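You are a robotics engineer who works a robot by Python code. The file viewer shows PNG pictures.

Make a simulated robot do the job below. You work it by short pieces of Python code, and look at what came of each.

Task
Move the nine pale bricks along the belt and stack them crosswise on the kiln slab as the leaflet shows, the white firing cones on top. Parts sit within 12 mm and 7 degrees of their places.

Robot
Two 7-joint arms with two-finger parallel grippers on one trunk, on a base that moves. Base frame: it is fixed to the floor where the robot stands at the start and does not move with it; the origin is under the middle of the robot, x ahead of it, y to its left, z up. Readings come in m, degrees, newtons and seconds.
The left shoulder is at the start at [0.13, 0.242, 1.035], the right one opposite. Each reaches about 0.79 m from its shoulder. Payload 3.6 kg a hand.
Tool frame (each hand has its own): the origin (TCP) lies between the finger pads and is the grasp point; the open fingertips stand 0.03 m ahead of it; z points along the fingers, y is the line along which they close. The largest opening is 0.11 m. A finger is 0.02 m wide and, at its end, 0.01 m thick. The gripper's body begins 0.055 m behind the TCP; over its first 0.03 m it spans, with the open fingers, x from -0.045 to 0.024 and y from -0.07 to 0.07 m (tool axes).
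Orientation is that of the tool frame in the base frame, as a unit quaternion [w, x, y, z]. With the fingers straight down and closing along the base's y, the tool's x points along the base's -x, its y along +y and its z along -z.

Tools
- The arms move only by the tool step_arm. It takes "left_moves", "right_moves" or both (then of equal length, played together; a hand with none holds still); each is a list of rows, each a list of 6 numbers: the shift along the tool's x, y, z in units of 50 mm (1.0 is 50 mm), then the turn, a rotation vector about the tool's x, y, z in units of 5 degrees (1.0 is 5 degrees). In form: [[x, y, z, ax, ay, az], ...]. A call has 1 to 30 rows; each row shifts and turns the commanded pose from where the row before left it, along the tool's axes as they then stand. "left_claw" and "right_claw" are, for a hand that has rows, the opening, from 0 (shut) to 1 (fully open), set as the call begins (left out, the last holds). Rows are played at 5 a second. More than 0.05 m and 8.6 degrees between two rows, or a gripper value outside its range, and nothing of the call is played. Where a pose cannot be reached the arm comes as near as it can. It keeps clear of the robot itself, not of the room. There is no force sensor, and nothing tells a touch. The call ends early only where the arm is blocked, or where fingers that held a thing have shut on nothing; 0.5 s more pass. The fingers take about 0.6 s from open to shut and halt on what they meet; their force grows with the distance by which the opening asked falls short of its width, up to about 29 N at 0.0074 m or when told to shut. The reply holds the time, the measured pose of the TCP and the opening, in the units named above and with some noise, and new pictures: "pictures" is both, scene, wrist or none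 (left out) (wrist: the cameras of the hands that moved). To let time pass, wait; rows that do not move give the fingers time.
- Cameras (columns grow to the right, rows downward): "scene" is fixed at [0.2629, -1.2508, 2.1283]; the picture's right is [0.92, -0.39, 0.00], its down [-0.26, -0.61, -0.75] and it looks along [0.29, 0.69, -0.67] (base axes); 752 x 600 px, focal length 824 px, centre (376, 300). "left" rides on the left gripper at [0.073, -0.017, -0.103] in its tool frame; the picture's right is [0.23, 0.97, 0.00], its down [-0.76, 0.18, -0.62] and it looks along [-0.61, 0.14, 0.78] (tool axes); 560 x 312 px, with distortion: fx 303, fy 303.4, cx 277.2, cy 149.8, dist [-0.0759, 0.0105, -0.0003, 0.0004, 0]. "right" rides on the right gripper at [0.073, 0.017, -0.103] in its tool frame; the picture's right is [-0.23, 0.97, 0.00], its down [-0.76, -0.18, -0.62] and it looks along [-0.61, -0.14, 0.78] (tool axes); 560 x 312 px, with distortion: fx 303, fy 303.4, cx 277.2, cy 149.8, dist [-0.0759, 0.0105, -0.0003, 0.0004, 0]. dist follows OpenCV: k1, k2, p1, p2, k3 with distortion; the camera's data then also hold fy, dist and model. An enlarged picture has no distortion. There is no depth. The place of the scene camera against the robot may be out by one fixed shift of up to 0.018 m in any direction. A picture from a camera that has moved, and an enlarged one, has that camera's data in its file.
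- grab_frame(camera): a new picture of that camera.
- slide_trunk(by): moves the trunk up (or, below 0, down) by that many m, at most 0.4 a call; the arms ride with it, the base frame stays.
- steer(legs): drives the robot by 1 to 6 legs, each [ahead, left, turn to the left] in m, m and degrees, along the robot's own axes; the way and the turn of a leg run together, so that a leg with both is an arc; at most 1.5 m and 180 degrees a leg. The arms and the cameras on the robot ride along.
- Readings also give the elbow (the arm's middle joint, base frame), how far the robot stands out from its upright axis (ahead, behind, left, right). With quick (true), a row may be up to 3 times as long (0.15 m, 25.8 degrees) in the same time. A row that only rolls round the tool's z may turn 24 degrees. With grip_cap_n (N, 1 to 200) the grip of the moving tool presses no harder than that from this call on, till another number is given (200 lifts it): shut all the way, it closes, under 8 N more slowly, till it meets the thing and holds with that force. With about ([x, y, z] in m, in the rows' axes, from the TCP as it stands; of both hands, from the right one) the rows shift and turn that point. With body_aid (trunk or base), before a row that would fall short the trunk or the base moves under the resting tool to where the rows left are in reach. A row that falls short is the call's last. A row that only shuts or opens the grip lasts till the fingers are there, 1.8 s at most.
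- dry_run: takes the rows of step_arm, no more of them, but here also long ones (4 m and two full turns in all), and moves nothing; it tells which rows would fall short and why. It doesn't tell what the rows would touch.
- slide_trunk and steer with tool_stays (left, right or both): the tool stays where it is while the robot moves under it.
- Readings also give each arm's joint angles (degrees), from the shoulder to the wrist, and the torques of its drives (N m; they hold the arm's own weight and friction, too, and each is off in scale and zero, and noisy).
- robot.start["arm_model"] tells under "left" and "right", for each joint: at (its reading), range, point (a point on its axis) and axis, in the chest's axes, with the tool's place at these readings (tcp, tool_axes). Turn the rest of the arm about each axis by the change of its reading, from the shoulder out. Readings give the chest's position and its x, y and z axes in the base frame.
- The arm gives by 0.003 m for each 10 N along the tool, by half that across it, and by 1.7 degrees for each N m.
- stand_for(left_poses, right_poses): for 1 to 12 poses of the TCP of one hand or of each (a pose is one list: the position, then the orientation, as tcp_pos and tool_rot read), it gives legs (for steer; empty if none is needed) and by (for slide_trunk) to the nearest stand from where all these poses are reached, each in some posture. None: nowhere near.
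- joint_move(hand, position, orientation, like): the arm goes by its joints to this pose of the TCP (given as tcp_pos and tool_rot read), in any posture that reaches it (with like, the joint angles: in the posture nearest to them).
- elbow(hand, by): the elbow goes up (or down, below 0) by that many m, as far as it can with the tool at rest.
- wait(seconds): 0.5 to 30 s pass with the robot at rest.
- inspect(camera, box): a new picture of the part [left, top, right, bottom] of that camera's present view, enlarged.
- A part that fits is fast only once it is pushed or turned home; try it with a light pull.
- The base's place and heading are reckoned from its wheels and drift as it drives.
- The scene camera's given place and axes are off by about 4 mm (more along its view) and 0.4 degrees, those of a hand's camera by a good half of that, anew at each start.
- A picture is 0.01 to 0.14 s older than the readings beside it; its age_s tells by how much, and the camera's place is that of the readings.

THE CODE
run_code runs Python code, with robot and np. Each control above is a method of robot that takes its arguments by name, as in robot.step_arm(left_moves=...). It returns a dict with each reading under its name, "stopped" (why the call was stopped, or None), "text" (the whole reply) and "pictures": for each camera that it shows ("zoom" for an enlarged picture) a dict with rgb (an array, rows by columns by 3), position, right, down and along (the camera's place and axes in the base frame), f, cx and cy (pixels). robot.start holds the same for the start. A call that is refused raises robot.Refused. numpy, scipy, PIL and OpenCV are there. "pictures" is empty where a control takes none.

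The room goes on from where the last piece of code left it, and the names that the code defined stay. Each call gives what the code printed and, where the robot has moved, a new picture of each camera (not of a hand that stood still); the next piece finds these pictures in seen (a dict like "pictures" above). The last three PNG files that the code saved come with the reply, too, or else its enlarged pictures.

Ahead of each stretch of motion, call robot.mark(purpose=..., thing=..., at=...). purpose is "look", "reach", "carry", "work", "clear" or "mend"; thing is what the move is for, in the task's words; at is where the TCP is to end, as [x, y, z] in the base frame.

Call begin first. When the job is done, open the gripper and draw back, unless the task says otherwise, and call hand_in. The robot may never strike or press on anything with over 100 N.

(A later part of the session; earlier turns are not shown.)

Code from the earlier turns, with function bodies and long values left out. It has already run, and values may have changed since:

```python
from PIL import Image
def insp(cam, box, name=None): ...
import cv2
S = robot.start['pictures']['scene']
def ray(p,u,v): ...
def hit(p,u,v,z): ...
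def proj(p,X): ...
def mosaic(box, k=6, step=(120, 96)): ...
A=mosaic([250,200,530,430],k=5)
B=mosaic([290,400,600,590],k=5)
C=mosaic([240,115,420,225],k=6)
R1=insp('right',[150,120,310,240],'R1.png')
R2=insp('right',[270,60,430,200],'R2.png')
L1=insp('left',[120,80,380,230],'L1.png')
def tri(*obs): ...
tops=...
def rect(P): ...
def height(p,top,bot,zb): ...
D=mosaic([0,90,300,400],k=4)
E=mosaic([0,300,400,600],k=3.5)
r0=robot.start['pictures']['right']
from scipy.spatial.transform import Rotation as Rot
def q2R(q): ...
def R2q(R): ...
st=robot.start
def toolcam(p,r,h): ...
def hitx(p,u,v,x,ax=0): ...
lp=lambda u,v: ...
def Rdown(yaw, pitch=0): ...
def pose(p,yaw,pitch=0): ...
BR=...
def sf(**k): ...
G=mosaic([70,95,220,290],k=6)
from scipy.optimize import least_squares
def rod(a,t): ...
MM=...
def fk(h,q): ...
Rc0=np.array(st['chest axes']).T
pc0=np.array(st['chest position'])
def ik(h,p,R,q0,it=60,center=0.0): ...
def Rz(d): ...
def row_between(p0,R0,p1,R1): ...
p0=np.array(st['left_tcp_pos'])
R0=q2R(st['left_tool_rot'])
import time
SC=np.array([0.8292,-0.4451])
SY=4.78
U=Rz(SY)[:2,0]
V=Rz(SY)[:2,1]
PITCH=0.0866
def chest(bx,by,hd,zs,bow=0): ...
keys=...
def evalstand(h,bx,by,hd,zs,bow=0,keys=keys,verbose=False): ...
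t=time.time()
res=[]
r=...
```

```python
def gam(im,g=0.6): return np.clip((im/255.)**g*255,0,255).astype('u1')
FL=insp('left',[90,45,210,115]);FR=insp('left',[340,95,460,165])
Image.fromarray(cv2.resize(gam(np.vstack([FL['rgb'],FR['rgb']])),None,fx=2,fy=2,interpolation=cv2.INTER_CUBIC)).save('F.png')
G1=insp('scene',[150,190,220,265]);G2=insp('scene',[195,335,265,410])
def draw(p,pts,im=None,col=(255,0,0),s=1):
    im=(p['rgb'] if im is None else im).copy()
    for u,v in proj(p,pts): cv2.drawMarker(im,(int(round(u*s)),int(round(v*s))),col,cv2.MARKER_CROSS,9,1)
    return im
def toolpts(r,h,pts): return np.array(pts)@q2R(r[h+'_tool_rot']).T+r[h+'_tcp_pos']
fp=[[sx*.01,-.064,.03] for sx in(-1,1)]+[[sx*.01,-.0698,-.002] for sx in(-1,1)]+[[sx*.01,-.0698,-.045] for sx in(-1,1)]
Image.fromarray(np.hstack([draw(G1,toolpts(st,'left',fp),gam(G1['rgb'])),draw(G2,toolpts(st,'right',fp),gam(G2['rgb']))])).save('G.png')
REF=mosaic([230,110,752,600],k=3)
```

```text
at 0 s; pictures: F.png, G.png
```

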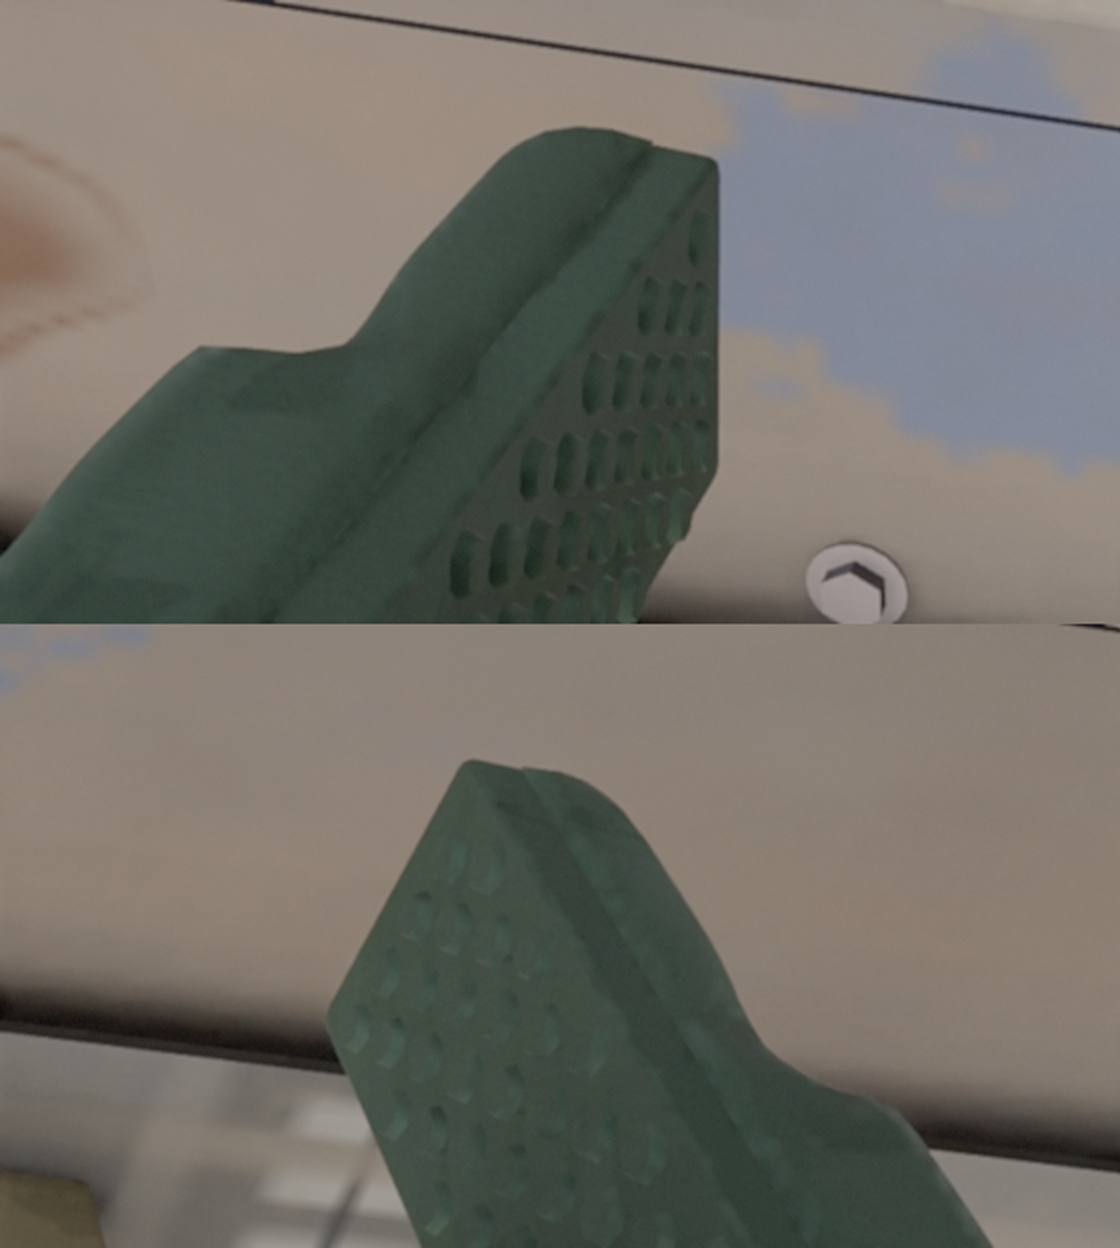

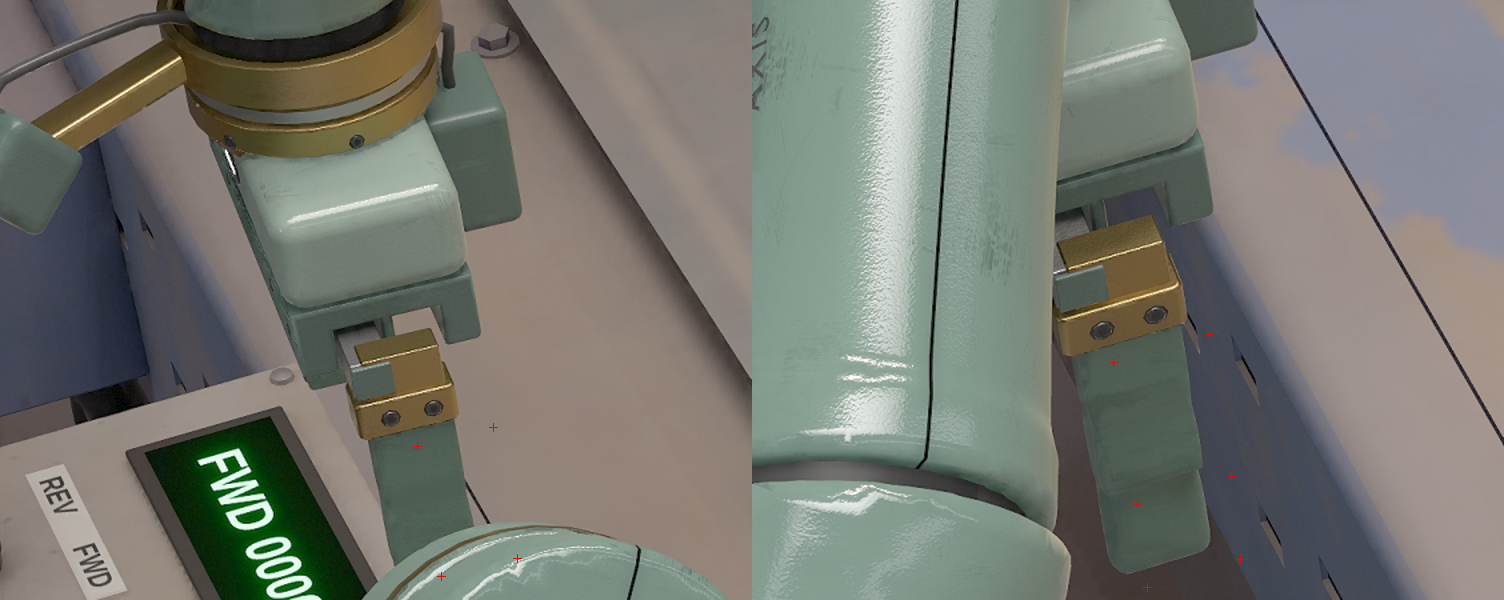

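```python
OBS=[]  # (camname, pic(meta), reading/toolR, stand, pointname or ('tool',hand,reading,xyz), u, v, sigma_px)
def meta(p): return {k:v for k,v in p.items() if k!='rgb'}
def nrm(p,u,v):
    o,d=ray(p,u,v);return o,d
def add(cam,p,pt,u,v,stand=0,r=None,sig=None):
    o,d=ray(p,u,v)
    Rt=None if cam=='scene' else q2R(r[cam+'_tool_rot'])
    OBS.append(dict(cam=cam,o=o,d=d,Rt=Rt,stand=stand,pt=pt,sig=sig or 0.0007))
for k,v in tops.items():
    for i,q in enumerate(v): add('scene',A,f'T{k}_{i}',*q)
for i,q in enumerate([(820,385),(907,326),(555,179),(473,234)]): add('scene',C,f'T9_{i}',*q)
for j,v in enumerate(([(662,429),(1131,221),(1037,106),(577,302)],[(777,599),(1257,376),(1158,253),(685,463)],[(901,783),(1393,542),(1286,410),(802,636)])):
    for i,q in enumerate(v): add('scene',B,f'O{j}_{i}',*q,sig=.0004)
for n,q in dict(O0_3=(391,146),O0_0=(305,165),O1_3=(283,171),O1_0=(202,189),O2_3=(182,194),O2_0=(104,212)).items(): add('right',R1,n,*q,r=st)
for n,a_,b_ in [('c1',(121.5,203),(189,101)),('c2',(187,197),(184,133)),('c3',(252,191),(178.5,165))]:
    add('scene',B,n,*a_);add('right',R2,n,*b_,r=st)
for n,q in dict(T1_0=(280,276),T1_3=(371,259),T2_0=(402,251)).items(): add('right',R2,n,*q,r=st,sig=.001)
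for n,q in dict(T7_3=(507,254),T7_0=(418,241),T6_3=(387,241),T6_0=(293,229)).items(): add('left',L1,n,*q,r=st,sig=.001)
add('scene',A,'bolt1',225,720);add('left',FL,'bolt1',851/2,603/2,r=st);add('scene',A,'bolt2',313,858)
add('scene',D,'screw',693,589,sig=.001);add('left',*lp(1306,1006)[:1],'screw',*lp(1306,1006)[1:],r=st,sig=.001)
# finger features (known in the base frame)
for q,x in(((719,158),(.01,-.055,.028)),((718,472),(-.01,-.055,.028))): add('left',FL,toolpts(st,'left',x),q[0]/2,q[1]/2,r=st,sig=.0008)
for q,x in(((466,757),(.01,.055,.028)),((325,1015),(-.01,.055,.028))): add('left',FR,toolpts(st,'left',x),q[0]/2,(q[1]-624)/2,r=st,sig=.0008)
for q,x in(((998,151),(.01,.055,.028)),((997,243),(-.01,.055,.028)),((424,273),(.01,-.055,.028)),((461,345),(-.01,-.055,.028))): add('right',r0,toolpts(st,'right',x),q[0]/2.5,q[1]/2.5,r=st,sig=.0008)
add('scene',G2,toolpts(st,'right',(0,-.0698,-.002)),1150-752,480,sig=.001)
add('scene',G2,toolpts(st,'right',(0,-.072,-.043)),1125-752,340,sig=.0015)
add('scene',G1,toolpts(st,'left',(0,-.072,-.043)),410,428,sig=.0015)
def BA(verbose=True):
    global CAL,PT
    names=sorted({o['pt'] for o in OBS if isinstance(o['pt'],str)});ix={n:i for i,n in enumerate(names)}
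    NS=max(o['stand'] for o in OBS)
    X0=[]
    for n in names:
        o=[o for o in OBS if isinstance(o['pt'],str) and o['pt']==n][0];z={'T':.872,'O':.79,'c':.822,'b':.76,'s':.9}.get(n[0],.88)
        X0.append(o['o']+o['d']*(z-o['o'][2])/o['d'][2])
    ci=np.array([['scene','left','right'].index(o['cam']) for o in OBS]);O=np.array([o['o'] for o in OBS]);Dd=np.array([o['d'] for o in OBS])
    RT=np.array([np.eye(3) if o['Rt'] is None else o['Rt'] for o in OBS]);sd=np.array([o['stand'] for o in OBS]);sg=np.array([o['sig'] for o in OBS])
    pi=np.array([ix[o['pt']] if isinstance(o['pt'],str) else -1 for o in OBS]);FX=np.array([np.zeros(3) if isinstance(o['pt'],str) else o['pt'] for o in OBS])
    grp={g:[ix[n] for n in names if n[0]==g] for g in 'TOc'}
    PV=np.array([0.8,0,0])
    def f(x,split=False):
        c=x[:18].reshape(3,6);s=np.vstack([np.zeros(3),x[18:18+3*NS].reshape(-1,3)]);X=x[18+3*NS:].reshape(-1,3)
        o=O+np.einsum('nij,nj->ni',RT,c[ci,:3]);d=Dd+np.cross(np.einsum('nij,nj->ni',RT,c[ci,3:]),Dd)
        Rs=Rot.from_rotvec(np.c_[np.zeros((len(sd),2)),s[sd,2]]);ts=np.c_[s[sd,:2],np.zeros(len(sd))]
        hand=(ci>0)[:,None]
        o=np.where(hand,Rs.apply(o-PV)+PV+ts,o);d=np.where(hand,Rs.apply(d),d)
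        P=np.where((pi>=0)[:,None],X[pi],Rs.apply(FX-PV)+PV+ts)
        e=np.cross(d,P-o)
        if split:return e
        pr=[c[0]/np.r_[[.01]*3,[.006]*3],c[1]/np.r_[[.002]*3,[.004]*3],c[2]/np.r_[[.002]*3,[.004]*3],s[1:].ravel()/.05]
        for g,l in grp.items():pr.append((X[l,2]-X[l,2].mean())/(.0005 if g=='T' else .0001))
        return np.concatenate([(e/sg[:,None]).ravel()]+pr)
    r=least_squares(f,np.r_[np.zeros(18+3*NS),np.ravel(X0)],x_scale=.001,loss='soft_l1',f_scale=2)
    x=r.x;sig=np.sqrt(np.diag(np.linalg.pinv(r.jac.T@r.jac)))
    CAL=dict(cam=x[:18].reshape(3,6),stand=np.vstack([np.zeros(3),x[18:18+3*NS].reshape(-1,3)]),PV=PV);PT=dict(zip(names,x[18+3*NS:].reshape(-1,3)))
    if verbose:
        e=np.linalg.norm(f(x,True),axis=1)
        print('cam',CAL['cam'],'\nstand',CAL['stand'],sig[18:18+3*NS],'rms',np.sqrt((e**2).mean()),'worst',[(OBS[i]['cam'],OBS[i]['pt'],round(e[i],4)) for i in np.argsort(-e)[:3]])
        print('sig O1_0',sig[18+3*NS:].reshape(-1,3)[ix['O1_0']])
        for k in range(1,10):print(k,*rect([PT[f'T{k}_{i}'] for i in range(4)]))
        for k in range(3):print('O',k,*rect([PT[f'O{k}_{i}'] for i in range(4)]))
        print('c2',PT['c2'])
BA()
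```

```text
cam [[-0.0013  0.0043 -0.0115  0.0005 -0.0006 -0.0086]
 [-0.0002 -0.0028 -0.0002  0.0017  0.0024 -0.0004]
 [-0.0008 -0.001   0.0022  0.0013 -0.0023  0.0012]] 
stand [[0. 0. 0.]] [] rms 0.00034549190961308496 worst [('scene', array([ 0.4018, -0.3231,  1.1429]), np.float64(0.0016)), ('scene', array([0.4351, 0.1245, 1.0858]), np.float64(0.0012)), ('right', array([ 0.4117, -0.3063,  1.0719]), np.float64(0.0009))]
sig O1_0 [0.0023 0.002  0.0024]
1 [ 0.7905 -0.1615  0.8643] 0.2113 0.0629 4.38 94.17
2 [ 0.7839 -0.0781  0.8643] 0.211 0.0632 4.25 94.36
3 [0.7774 0.0054 0.8643] 0.211 0.064 4.37 93.55
4 [0.7711 0.0886 0.8643] 0.211 0.0638 4.37 93.89
5 [0.7645 0.1725 0.8643] 0.2117 0.063 4.35 93.77
6 [0.7586 0.2562 0.8644] 0.2116 0.0631 4.32 93.64
7 [0.7514 0.3394 0.8644] 0.2112 0.0634 4.42 93.82
8 [ 0.9725 -0.1291  0.8643] 0.0626 0.2123 18.87 108.56
9 [0.9889 0.6098 0.8643] 0.0629 0.2109 28.88 119.0
O 0 [ 0.826  -0.3634  0.7863] 0.2192 0.0681 4.31 94.29
O 1 [ 0.8326 -0.4493  0.7863] 0.2195 0.0679 4.27 94.19
O 2 [ 0.8393 -0.5352  0.7863] 0.2196 0.0682 4.31 94.24
c2 [ 0.5825 -0.2496  0.8159]
at 0 s; pictures: none, as the robot has not moved
```

```python
def cal(p,cam='scene',r=None,stand=0):
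    q=dict(p);c=CAL['cam'][['scene','left','right'].index(cam)]
    Rt=np.eye(3) if cam=='scene' else q2R(r[cam+'_tool_rot'])
    dR=Rot.from_rotvec(Rt@c[3:]).as_matrix();o=p['position']+Rt@c[:3]
    if cam!='scene':
        s=CAL['stand'][stand];Rs=Rz(np.degrees(s[2]));o=Rs@(o-CAL['PV'])+CAL['PV']+[s[0],s[1],0];dR=Rs@dR
    q['position']=o
    for k in('right','down','along'):q[k]=dR@p[k]
    return q
def hitp(p,u,v,P0,n):
    o,d=ray(p,u,v);return o+d*np.dot(P0-o,n)/np.dot(d,n)
Gc=cal(G);Bc=cal(B);Ec=cal(E);Dc=cal(D);n=Rz(4.3)[:,0]
e0=hit(Bc,0,255,.748);print(e0,hit(Bc,362,948,.748))
a_=hitp(Gc,518,852,e0,n);b_=hit(Gc,388,886,a_[2]);c_=hitp(Gc,335,733,b_,n);h_=hit(Gc,258,748,c_[2]);print(a_,b_,c_,h_)
for q in((200,567),(315,928),(330,880),(275,700),(185,600),(285,848)):
    w=hitp(Gc,*q,h_,n);print(q,w,np.linalg.norm(w-h_))
print('panel',PT['screw'],[hit(Dc,453,1078,z) for z in(.82,.84)])
for q in((398,700),(385,800),(300,910),(150,978),(20,975)):
    print(q,[np.linalg.norm(hit(Ec,*q,z)[:2]).round(3) for z in(.5,.55,.6,.65,.7)])
for q in((500,765),(560,910),(595,1040)):
    print(q,[np.linalg.norm(hit(Ec,*q,z)[:2]).round(3) for z in(.1,.15,.2,.25,.3)])
```

```text
[ 0.5175 -0.1958  0.748 ] [ 0.5373 -0.5408  0.748 ]
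[0.4362 0.886  0.5696] [0.3692 0.8835 0.5696] [0.3648 0.9426 0.6274] [0.3264 0.945  0.6274]
(200, 567) [0.3228 0.9931 0.7086] 0.09439661839281284
(315, 928) [0.3298 0.8993 0.5432] 0.09588001827634104
(330, 880) [0.3385 0.7837 0.6536] 0.16381172313871467
(275, 700) [0.3358 0.8198 0.737 ] 0.16659347672525618
(185, 600) [0.3142 1.1073 0.6189] 0.16299574739404774
(285, 848) [0.3267 0.9409 0.5665] 0.061057772450071116
panel [0.4433 0.4772 0.8535] [array([0.2287, 0.1381, 0.82  ]), array([0.2292, 0.1167, 0.84  ])]
(398, 700) [np.float64(0.144), np.float64(0.148), np.float64(0.161), np.float64(0.182), np.float64(0.208)]
(385, 800) [np.float64(0.133), np.float64(0.155), np.float64(0.182), np.float64(0.212), np.float64(0.244)]
(300, 910) [np.float64(0.127), np.float64(0.161), np.float64(0.196), np.float64(0.231), np.float64(0.266)]
(150, 978) [np.float64(0.127), np.float64(0.159), np.float64(0.193), np.float64(0.227), np.float64(0.262)]
(20, 975) [np.float64(0.138), np.float64(0.156), np.float64(0.181), np.float64(0.209), np.float64(0.24)]
(500, 765) [np.float64(0.298), np.float64(0.271), np.float64(0.246), np.float64(0.225), np.float64(0.208)]
(560, 910) [np.float64(0.215), np.float64(0.205), np.float64(0.2), np.float64(0.2), np.float64(0.206)]
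(595, 1040) [np.float64(0.198), np.float64(0.206), np.float64(0.218), np.float64(0.234), np.float64(0.252)]
at 0 s; pictures: none, as the robot has not moved
```

```python
robot.mark(purpose='reach',thing='pale brick (the far one)',at=[0.989,0.610,0.86])
r=robot.slide_trunk(by=0.11,tool_stays='both');print(r['text'])
```

```text
clock: 2.4
left_tcp_pos: [0.4352, 0.1967, 1.0427]
left_tool_rot: [-0.001, -0.002, 1.0, 0.0]
left_width: 0.1099
left_joint angles: [127.9, 47.2, -106.1, 117.4, 140.6, -103.5, 99.3]
left_joint torques: [13.63, -1.34, 5.64, -2.29, 0.06, 0.03, 0.01]
left_elbow: [0.2943, 0.4534, 1.2451]
right_tcp_pos: [0.4023, -0.252, 1.0986]
right_tool_rot: [-0.002, 0.001, 1.0, -0.001]
right_width: 0.11
right_joint angles: [123.7, 58.6, -88.4, 120.8, -113.7, 127.4, -160.8]
right_joint torques: [11.22, -2.37, 6.42, -2.78, 0.14, 0.12, 0.15]
right_elbow: [0.2584, -0.4923, 1.2198]
trunk travel left (down, up): [-0.264, 0.499]
robot x, y, heading: [0.0001, -0.0024, 0.0]
stands out: [0.49, 0.27, 0.52, 0.557]
chest position: [0.0661, -0.0003, 1.1495]
chest axes: [[0.9829, 0.0, -0.1839], [0.0, 1.0, 0.0], [0.1839, 0.0, 0.9829]]
at 2 s; pictures: scene
```

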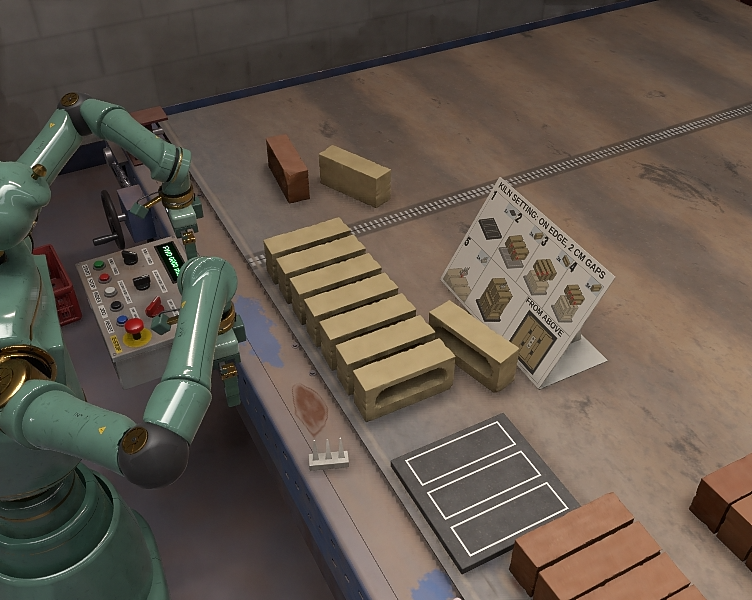

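```python
G=mosaic([10,170,190,400],k=5); Image.fromarray(gam(G['rgb'],.55)).save('G.png');Gc=cal(G);Sc=cal(S)
print(hit(Sc,80,318,0),hit(Sc,58,325,0))
print(hit(Sc,95,241,.5665))
def bowof(z): return max(0,10.6-(z-1.1495)*67.8)
for b in ((0.19,0.67,-60),(0.19,0.67,-70),(0.17,0.67,-70)):
    print(b);evalstand('left',*b,1.1495,10.6,keys=[('b9',[.989,.61,z],y) for z in(.86,1.05) for y in(-61,)],verbose=True)
```

```text
[0.1305 1.2832 0.    ] [0.0493 1.2761 0.    ]
[0.2589 0.9442 0.5665]
(0.19, 0.67, -60)
b9 [0.989 0.61  0.86 ] -61 [ 83.  73. -85.  52. 121. -92.   5.] 0.0001 [0.75 0.76 1.11]
b9 [0.989 0.61  1.05 ] -61 [ 112.   73.  -85.   52.  131. -132.   25.] 0.0001 [0.75 0.76 1.17]
(0.19, 0.67, -70)
b9 [0.989 0.61  0.86 ] -61 [ 83.  89. -94.  57. 127. -85.  -0.] 0.0001 [0.75 0.75 1.13]
b9 [0.989 0.61  1.05 ] -61 [ 109.   89.  -77.   57.  131. -138.   28.] 0.0001 [0.75 0.75 1.16]
(0.17, 0.67, -70)
b9 [0.989 0.61  0.86 ] -61 [ 82.  84. -92.  47. 129. -87.  -5.] 0.0 [0.73 0.73 1.13]
b9 [0.989 0.61  1.05 ] -61 [ 110.   84.  -76.   47.  126. -137.   21.] 0.0001 [0.73 0.72 1.16]
at 2 s; pictures: G.png
```

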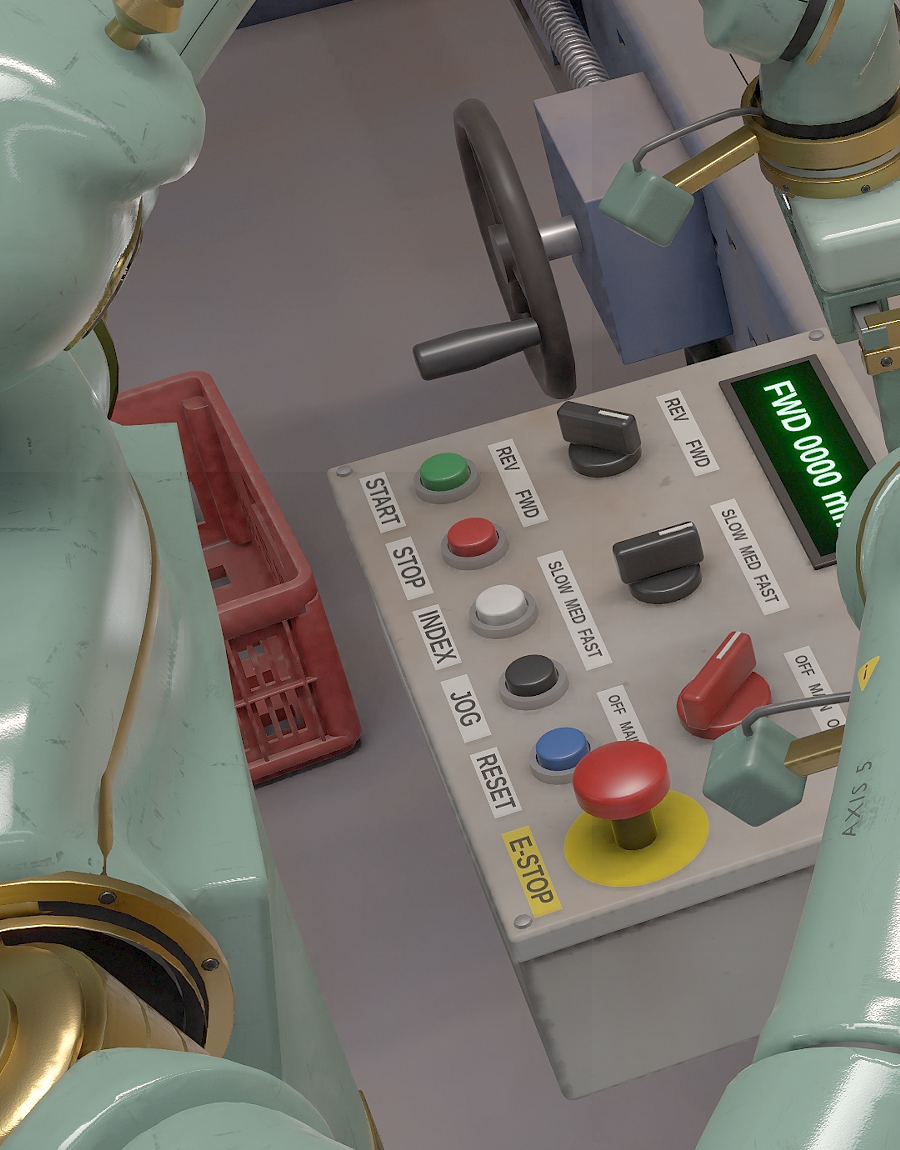

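```python
print([hit(Gc,327,470,z) for z in (.8,.82,.84)])
def leg(a,b):
    th=np.radians(b[2]-a[2]);d=Rz(-a[2])[:2,:2]@(np.array(b[:2])-a[:2])
    if abs(th)>1e-6:
        Vm=np.array([[np.sin(th),-(1-np.cos(th))],[1-np.cos(th),np.sin(th)]])/th;d=np.linalg.solve(Vm,d)
    return [float(d[0]),float(d[1]),float(b[2]-a[2])]
way=[list(r['robot x, y, heading']),[-0.03,0.55,-35],[0.19,0.70,-65]]
legs=[leg(a,b) for a,b in zip(way,way[1:])];print(legs)
r=robot.steer(legs=legs);print(r['text'])
```

```text
[array([0.1987, 0.5368, 0.8   ]), array([0.1996, 0.5097, 0.82  ]), array([0.2006, 0.4826, 0.84  ])]
[[-0.19787910485721039, 0.5259210575460432, -35.0], [0.026811835489568232, 0.2679988365981888, -30.0]]
clock: 8.3
left_tcp_pos: [0.5593, 0.4125, 1.0412]
left_tool_rot: [0.0, 0.517, 0.856, 0.001]
left_width: 0.1099
left_joint angles: [127.9, 47.2, -106.1, 117.5, 140.6, -103.5, 99.4]
left_joint torques: [12.64, -1.42, 5.42, -2.51, 0.01, 0.02, -0.06]
left_elbow: [0.7213, 0.6537, 1.2448]
right_tcp_pos: [0.1466, 0.2322, 1.1008]
right_tool_rot: [-0.002, 0.517, 0.856, -0.001]
right_width: 0.11
right_joint angles: [123.8, 58.5, -88.4, 120.7, -113.7, 127.5, -160.8]
right_joint torques: [10.67, -2.99, 6.07, -2.64, 0.12, 0.01, 0.13]
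right_elbow: [-0.1364, 0.2459, 1.2217]
trunk travel left (down, up): [-0.262, 0.501]
robot x, y, heading: [0.1855, 0.7051, -62.2]
stands out: [0.489, 0.317, 0.52, 0.557]
chest position: [0.2136, 0.6473, 1.1484]
chest axes: [[0.4577, -0.8699, -0.1838], [0.885, 0.4656, 0.0003], [0.0853, -0.1628, 0.983]]
at 8 s; pictures: scene, right, left
```

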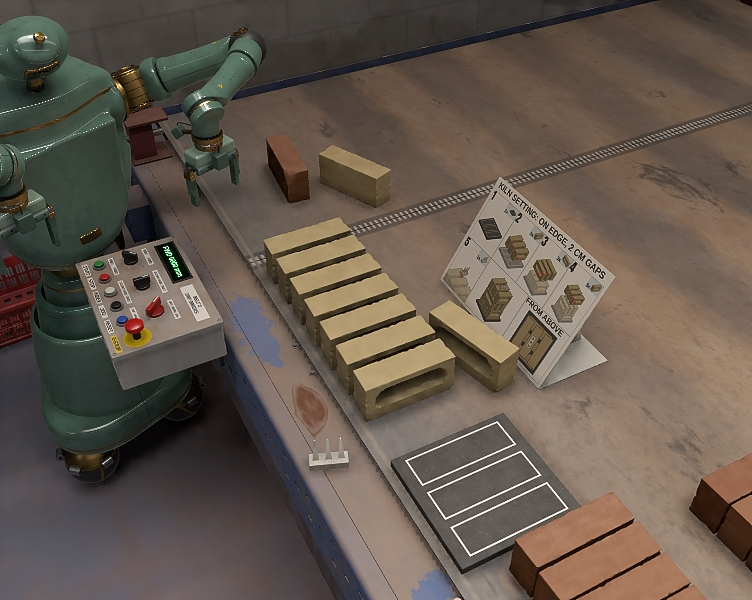

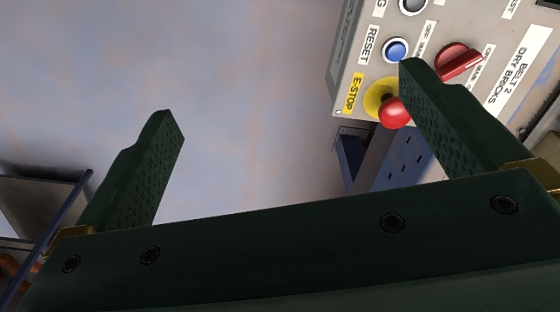

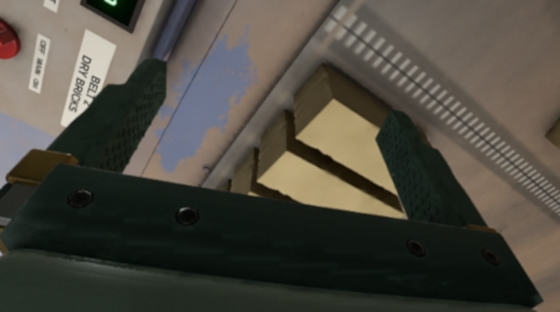

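```python
r1=r
rr=seen['right']
print([hit(rr,*q,0) for q in((0,165),(85,172),(0,240))],[hit(rr,*q,0.8) for q in((93,167),(5,310))])
P1=insp('left',[180,40,420,200]);P2=insp('scene',[170,130,260,215]);P3=insp('right',[0,140,130,312])
def draw(p,pts,im=None,col=(255,0,0),s=1,size=9):
    im=(p['rgb'] if im is None else im).copy()
    for u,v in proj(p,pts):
        if abs(u)<1e4 and abs(v)<1e4: cv2.drawMarker(im,(int(round(u*s)),int(round(v*s))),col,cv2.MARKER_CROSS,size,1)
    return im
def up(im,s=2,g=.7): return cv2.resize(gam(im,g),None,fx=s,fy=s,interpolation=cv2.INTER_CUBIC)
Image.fromarray(draw(cal(P1,'left',r1),list(PT.values()),up(P1['rgb']),s=2)).save('P1.png')
tips=[[sx*.01,sy*.055,.028] for sx in(-1,1) for sy in(-1,1)]
Image.fromarray(draw(cal(P2),toolpts(r1,'left',tips),gam(P2['rgb']))).save('P2.png')
print(np.c_[tips,proj(cal(P2),toolpts(r1,'left',tips))])
Image.fromarray(up(P3['rgb'])).save('P3.png')
```

```text
[array([-1.1208, -1.1246,  0.    ]), array([-0.6271, -1.0449,  0.    ]), array([-1.3796, -1.9487,  0.    ])] [array([-0.1089, -0.1305,  0.8   ]), array([-0.513 , -0.9138,  0.8   ])]
[[ -0.01    -0.055    0.028  286.0084 487.604 ]
 [ -0.01     0.055    0.028  528.4383 343.8877]
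 [  0.01    -0.055    0.028  245.2772 465.7564]
 [  0.01     0.055    0.028  487.8629 323.4131]]
at 8 s; pictures: P1.png, P2.png, P3.png
```

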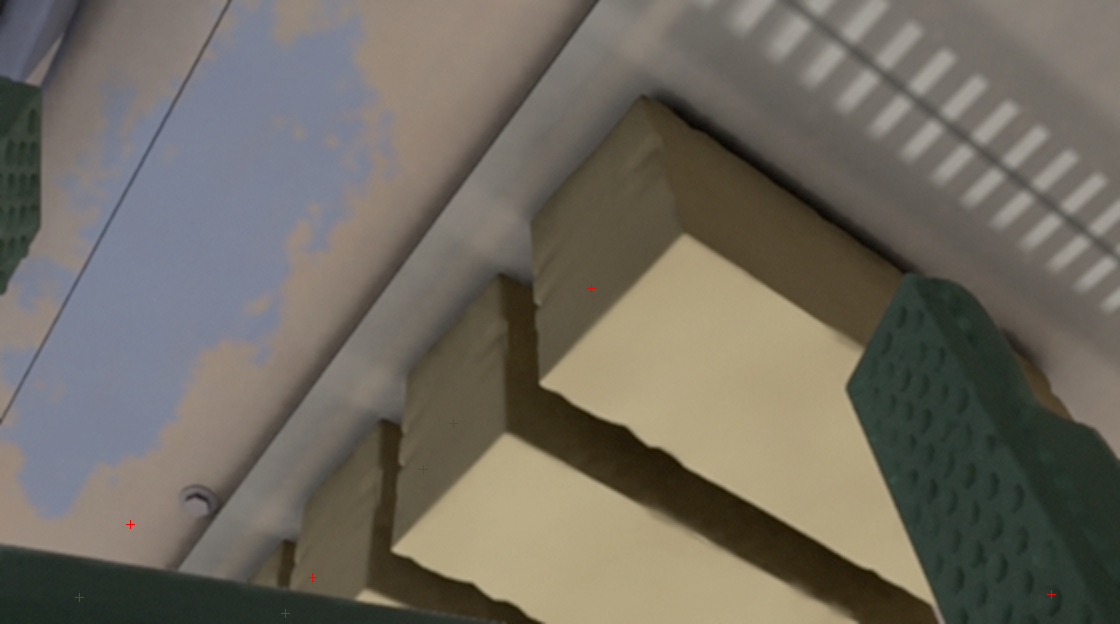

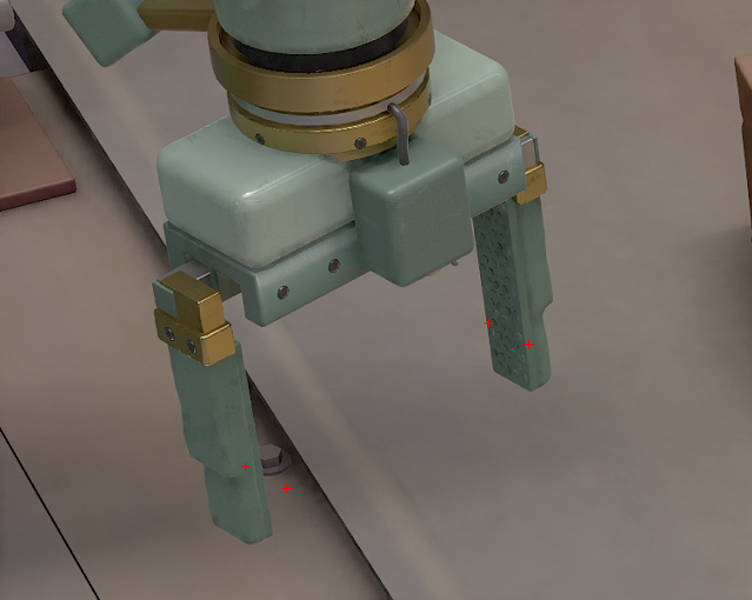

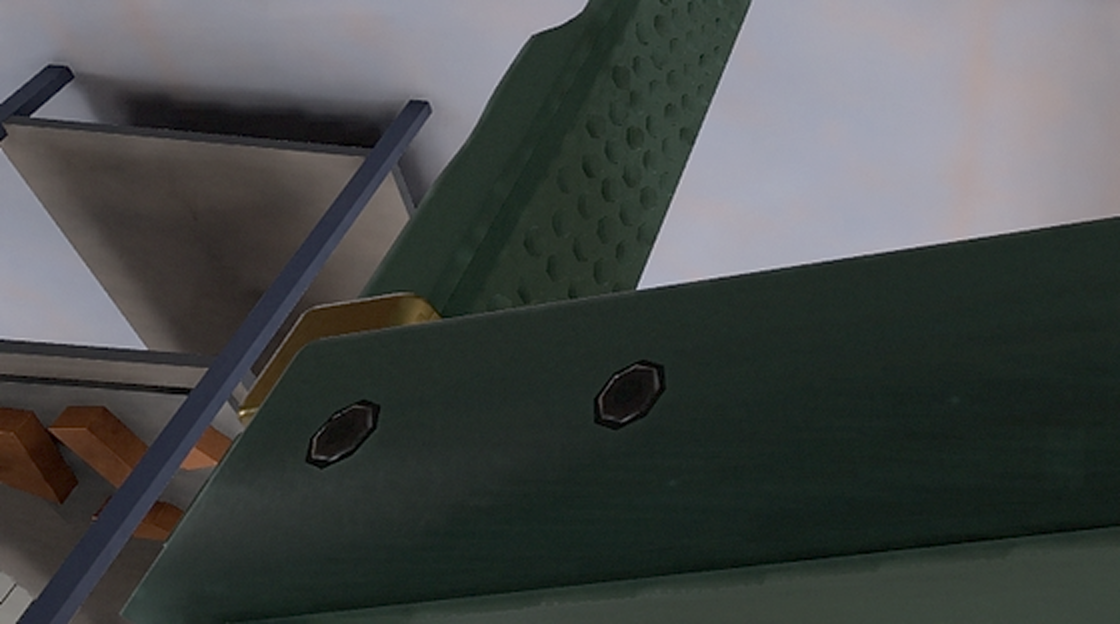

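```python
for n,q in dict(T7_3=(684,232),T7_0=(538,384),T6_3=(506,431),T6_0=(391,550),T5_3=(365,588),bolt1=(197,505)).items(): add('left',P1,n,q[0]/2,q[1]/2,stand=1,r=r1)
for x,q in (((-.01,.055,.028),(531,391)),((.01,.055,.028),(492,369)),((-.01,-.055,.028),(273,535))): add('scene',P2,toolpts(r1,'left',x),*q,stand=1,sig=.001)
BA()
```

```text
cam [[-0.0003  0.0036 -0.0137  0.0021  0.0006 -0.0092]
 [-0.0002 -0.0029  0.     -0.0012  0.0016 -0.0005]
 [-0.0008 -0.0009  0.0021  0.0009 -0.002   0.0021]] 
stand [[ 0.      0.      0.    ]
 [-0.0221 -0.0335 -0.0363]] [0.0019 0.0012 0.005 ] rms 0.0004248823907176852 worst [('scene', array([0.5153, 0.3781, 1.0131]), np.float64(0.0018)), ('scene', array([ 0.4018, -0.3231,  1.1429]), np.float64(0.0016)), ('scene', array([0.4351, 0.1245, 1.0858]), np.float64(0.0016))]
sig O1_0 [0.0021 0.0019 0.0018]
1 [ 0.7899 -0.1618  0.8648] 0.2109 0.0629 4.31 94.1
2 [ 0.7834 -0.0784  0.8648] 0.2107 0.0633 4.18 94.27
3 [0.777  0.0052 0.8648] 0.2107 0.0641 4.29 93.48
4 [0.7709 0.0884 0.8648] 0.2107 0.0639 4.28 93.82
5 [0.7643 0.1724 0.8648] 0.2114 0.0631 4.26 93.7
6 [0.7584 0.2562 0.8649] 0.2116 0.0633 4.22 93.58
7 [0.7514 0.3396 0.8648] 0.2112 0.0638 4.29 93.76
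8 [ 0.9716 -0.1296  0.8648] 0.0624 0.2123 18.82 108.44
9 [0.989  0.6099 0.8648] 0.0628 0.2112 28.84 118.83
O 0 [ 0.8251 -0.3635  0.7867] 0.2188 0.0681 4.25 94.22
O 1 [ 0.8316 -0.4493  0.7867] 0.2191 0.0679 4.2 94.11
O 2 [ 0.8382 -0.5351  0.7867] 0.2192 0.0681 4.25 94.17
c2 [ 0.582  -0.2496  0.8165]
at 8 s; pictures: none, as the robot has not moved
```

```python
STAND=1
def w2o(p,yaw,pitch=0):
    s=CAL['stand'][STAND];Rs=Rz(np.degrees(s[2]))
    return Rs.T@(np.array(p,float)-CAL['PV']-[s[0],s[1],0])+CAL['PV'],Rs.T@Rdown(yaw,pitch)
def o2w(p,R):
    s=CAL['stand'][STAND];Rs=Rz(np.degrees(s[2]))
    return Rs@(np.array(p,float)-CAL['PV'])+CAL['PV']+[s[0],s[1],0],Rs@R
def yawof(R): return np.degrees(np.arctan2(-R[1,0],-R[0,0]))
def sync(r):
    global CMD;CMD=(np.array(r['left_tcp_pos'],float),q2R(r['left_tool_rot']))
def where(r):
    p,R=o2w(r['left_tcp_pos'],q2R(r['left_tool_rot']));pc,Rc=o2w(*CMD)
    print('t',r['clock'],'tcp',p,'yaw',round(yawof(R),2),'z-axis',R[:,2],'| cmd',pc,round(yawof(Rc),2),'| w',r['left_width'],'q',r['left_joint angles'],'tq',r['left_joint torques'],'stopped',r['stopped'])
def plan(wps,v=0.045,w=8.0,acc=0.015,blend=0.04,vend=0.006):
    # wps: list of (x,y,z,yaw) in the world; yaw is continuous from the present one
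    pw,Rw=o2w(*CMD);y0=yawof(Rw);y0+=360*round((wps[0][3]-y0)/360)
    W=np.array([[*pw,y0]]+[list(x) for x in wps],float);W[:,3]*=v/w
    pts=[W[0]]
    for i in range(1,len(W)-1):
        a=W[i-1]-W[i];b=W[i+1]-W[i];la=np.linalg.norm(a);lb=np.linalg.norm(b)
        bl=blend[i-1] if np.ndim(blend) else blend
        pa=W[i]+a/la*min(bl,la/2 if i>1 else la);pb=W[i]+b/lb*min(bl,lb/2 if i<len(W)-2 else lb)
        for t in np.linspace(0,1,12):pts.append((1-t)**2*pa+2*t*(1-t)*W[i]+t*t*pb)
    pts=np.array(pts+[W[-1]]);d=np.diff(pts,axis=0)
    s=np.r_[0,np.cumsum(np.maximum(np.linalg.norm(d[:,:3],axis=1),np.abs(d[:,3])))]
    n=1
    while True:
        i=np.arange(n);stp=np.minimum(np.minimum(acc*(i+.7),vend+acc*(n-1-i)),v)
        if stp.sum()>=s[-1]:break
        n+=1
    ss=np.cumsum(stp)*s[-1]/stp.sum()
    Q=np.array([np.interp(ss,s,pts[:,k]) for k in range(4)]).T;Q[:,3]*=w/v
    return Q
def torows(Q):
    rows=[];c=CMD;cs=[]
    for q in Q:
        n=w2o(q[:3],q[3]);rows.append(row_between(*c,*n));c=n;cs.append(c)
    return rows,cs
def go(wps,claw=None,dry=False,pictures=None,cap=None,**k):
    global CMD,r
    Q=plan(wps,**k);rows,cs=torows(Q)
    idx=np.unique(np.linspace(0,len(Q)-1,min(30,len(Q))).round().astype(int))
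    t=robot.dry_run(left_moves=torows(Q[idx])[0])['text']
    if dry or 'every row is in reach' not in t:
        print(len(rows),'rows:',t)
        if not dry: raise RuntimeError('not in reach')
        return Q
    for i in range(0,len(rows),30):
        kw={}
        if claw is not None and i==0:kw['left_claw']=float(claw/0.11)
        if cap:kw['grip_cap_n']=cap
        if pictures and i+30>=len(rows):kw['pictures']=pictures
        r=robot.step_arm(left_moves=rows[i:i+30],**kw);CMD=cs[min(i+30,len(rows))-1]
        if r['stopped']: print(r['text']);raise RuntimeError('stopped')
    print(len(rows),'rows',end=' ');where(r);return r
def grip(w,cap=None):
    global r
    kw={'grip_cap_n':cap} if cap else {}
    r=robot.step_arm(left_moves=[[0]*6],left_claw=float(w/0.11),**kw);where(r);return r
def brick(k):
    c,a,b,y1,y2=rect([PT[f'T{k}_{i}'] for i in range(4)])
    return c,(y1 if a>b else y2-180)
def lines(p,polys,im,s=1,col=(255,0,0)):
    im=im.copy()
    for P in polys:
        P=np.array(P)
        for a,b in zip(P,np.roll(P,-1,0)):
            X=np.linspace(a,b,40);dd=X-p['position'];ok=(dd@p['along'])/np.linalg.norm(dd,axis=1)>0.6
            for u,v in proj(p,X)[ok]:cv2.circle(im,(int(round(u*s)),int(round(v*s))),1,col,-1)
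    return im
def tpoly(k): return [PT[f'T{k}_{i}'] for i in range(4)]
def wview(polys,name='W.png',s=2.4):
    g=robot.grab_frame(camera='left');p=g['pictures']['left'];pc=cal(p,'left',r,STAND)
    Image.fromarray(lines(pc,polys,up(p['rgb'],s,.8),s)).save(name);return p,pc
sync(r1)
c9,y9=brick(9);print(c9,y9)
robot.mark(purpose='reach',thing='pale brick (the far one)',at=[float(x) for x in w2o(c9,y9)[0]])
go([(*c9[:2],0.99,y9),(*c9[:2],0.925,y9)],claw=0.10,blend=0.05)
W1,W1c=wview([tpoly(9)]);rW1=r
P2=insp('scene',[305,100,405,210]);tips=lambda w:[[sx*.01,sy*w/2,.028] for sx in(-1,1) for sy in(-1,1)]
Image.fromarray(draw(cal(P2),[o2w(x,np.eye(3))[0] for x in toolpts(r,'left',tips(r['left_width']))],gam(P2['rgb']))).save('P2.png')
```

```text
[0.989  0.6099 0.8648] -61.17
15 rows t 11.9 tcp [0.9896 0.6129 0.9247] yaw -61.26 z-axis [-0.0034  0.0021 -1.    ] | cmd [0.989  0.6099 0.925 ] -61.17 | w 0.0997 q [109.5, 78.5, -109.7, 54.3, 128.3, -99.0, 8.3] tq [9.76, -1.51, 4.71, -1.34, -0.02, 0.1, 0.03] stopped None
at 12 s; pictures: scene, left, W.png, P2.png
```

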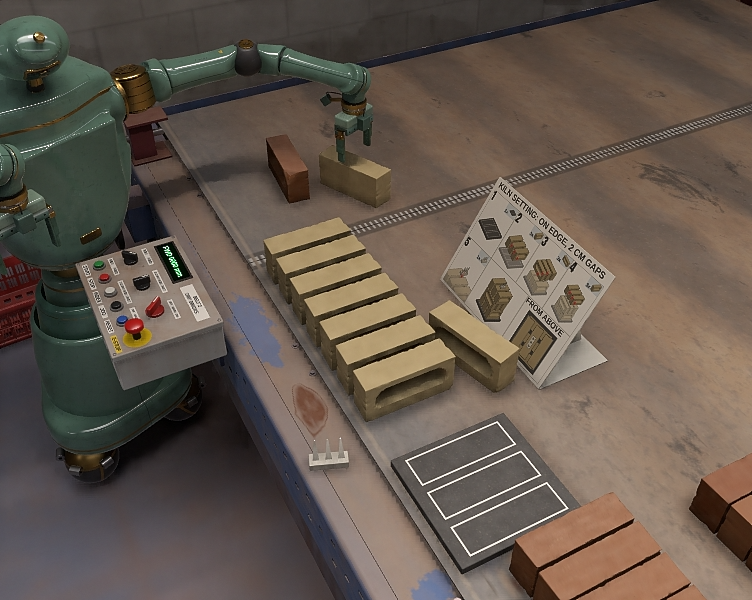

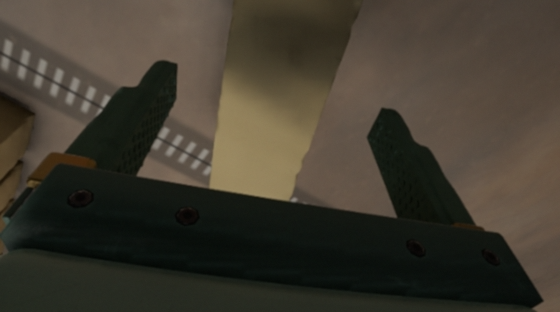

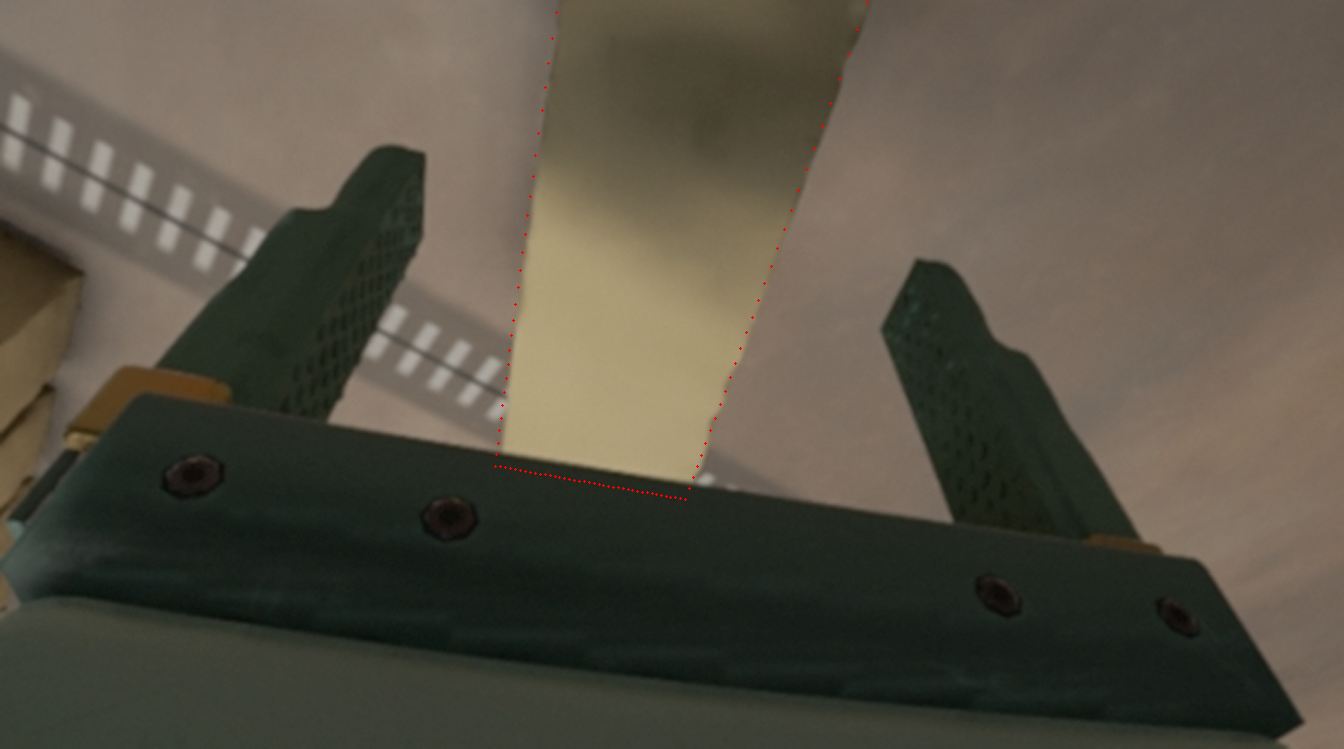

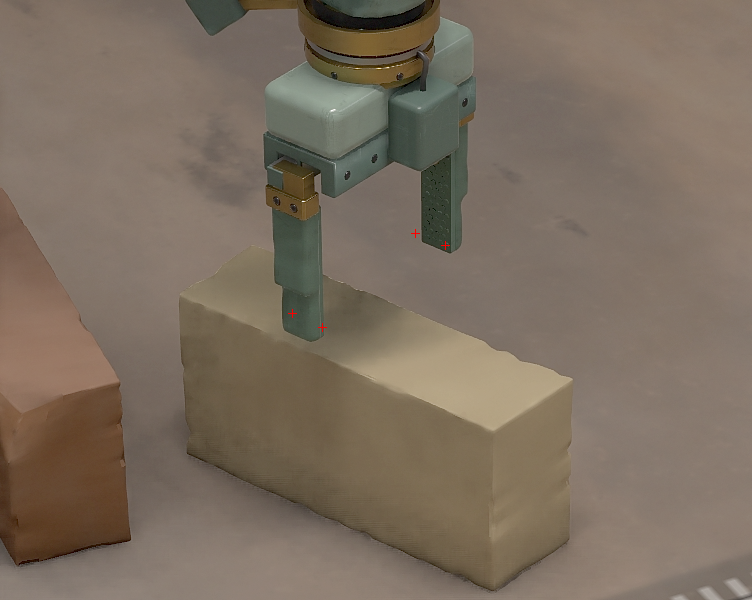

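```python
for x,q in (((-.01,.0499,.028),(452,253)),((.01,.0499,.028),(422,240)),((-.01,-.0499,.028),(324,336))): add('scene',P2,toolpts(r,'left',x),*q,stand=1,sig=.001)
BA(False);print(CAL);where(r)
c9,y9=brick(9);print(c9,y9)
sync(r)
go([(*c9[:2],c9[2]+0.001,y9)],v=0.03)
grip(0)
def sview(box,polys=[],name='P2.png',tp=True):
    p=insp('scene',box);pc=cal(p);im=lines(pc,polys,gam(p['rgb'],.75))
    if tp: im=draw(pc,[o2w(x,np.eye(3))[0] for x in toolpts(r,'left',tips(r['left_width']))],im,col=(0,255,255))
    Image.fromarray(im).save(name);return p,pc
P2,P2c=sview([305,110,405,215],[tpoly(9)])
```

```text
{'cam': array([[-0.0027,  0.0018, -0.0186,  0.0048, -0.0027, -0.0083],
       [ 0.    , -0.0035,  0.0001, -0.0049, -0.0008, -0.0034],
       [-0.0005, -0.0011,  0.0021, -0.0002, -0.0042,  0.001 ]]), 'stand': array([[ 0.    ,  0.    ,  0.    ],
       [-0.0248, -0.0332, -0.0429]]), 'PV': array([0.8, 0. , 0. ])}
t 11.9 tcp [0.9911 0.6119 0.9247] yaw -61.63 z-axis [-0.0034  0.0021 -1.    ] | cmd [0.9905 0.6088 0.925 ] -61.54 | w 0.0997 q [109.5, 78.5, -109.7, 54.3, 128.3, -99.0, 8.3] tq [9.76, -1.51, 4.71, -1.34, -0.02, 0.1, 0.03] stopped None
[0.9901 0.6145 0.8657] -61.18000000000001
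4 rows t 13.3 tcp [0.9879 0.6142 0.8678] yaw -61.28 z-axis [ 0.0034 -0.0021 -1.    ] | cmd [0.9901 0.6145 0.8667] -61.18 | w 0.0997 q [100.1, 77.4, -110.6, 53.6, 127.9, -86.6, 3.1] tq [9.82, 0.92, 4.35, -1.92, -0.02, 0.06, -0.03] stopped None
t 14.3 tcp [0.9885 0.6135 0.8673] yaw -61.28 z-axis [ 0.0006 -0.0028 -1.    ] | cmd [0.9901 0.6145 0.8667] -61.18 | w 0.0637 q [100.0, 77.3, -110.5, 53.1, 128.3, -86.9, 2.8] tq [9.52, 0.35, 4.52, -1.78, 0.5, -0.06, -0.17] stopped None
at 14 s; pictures: scene, left, P2.png
```

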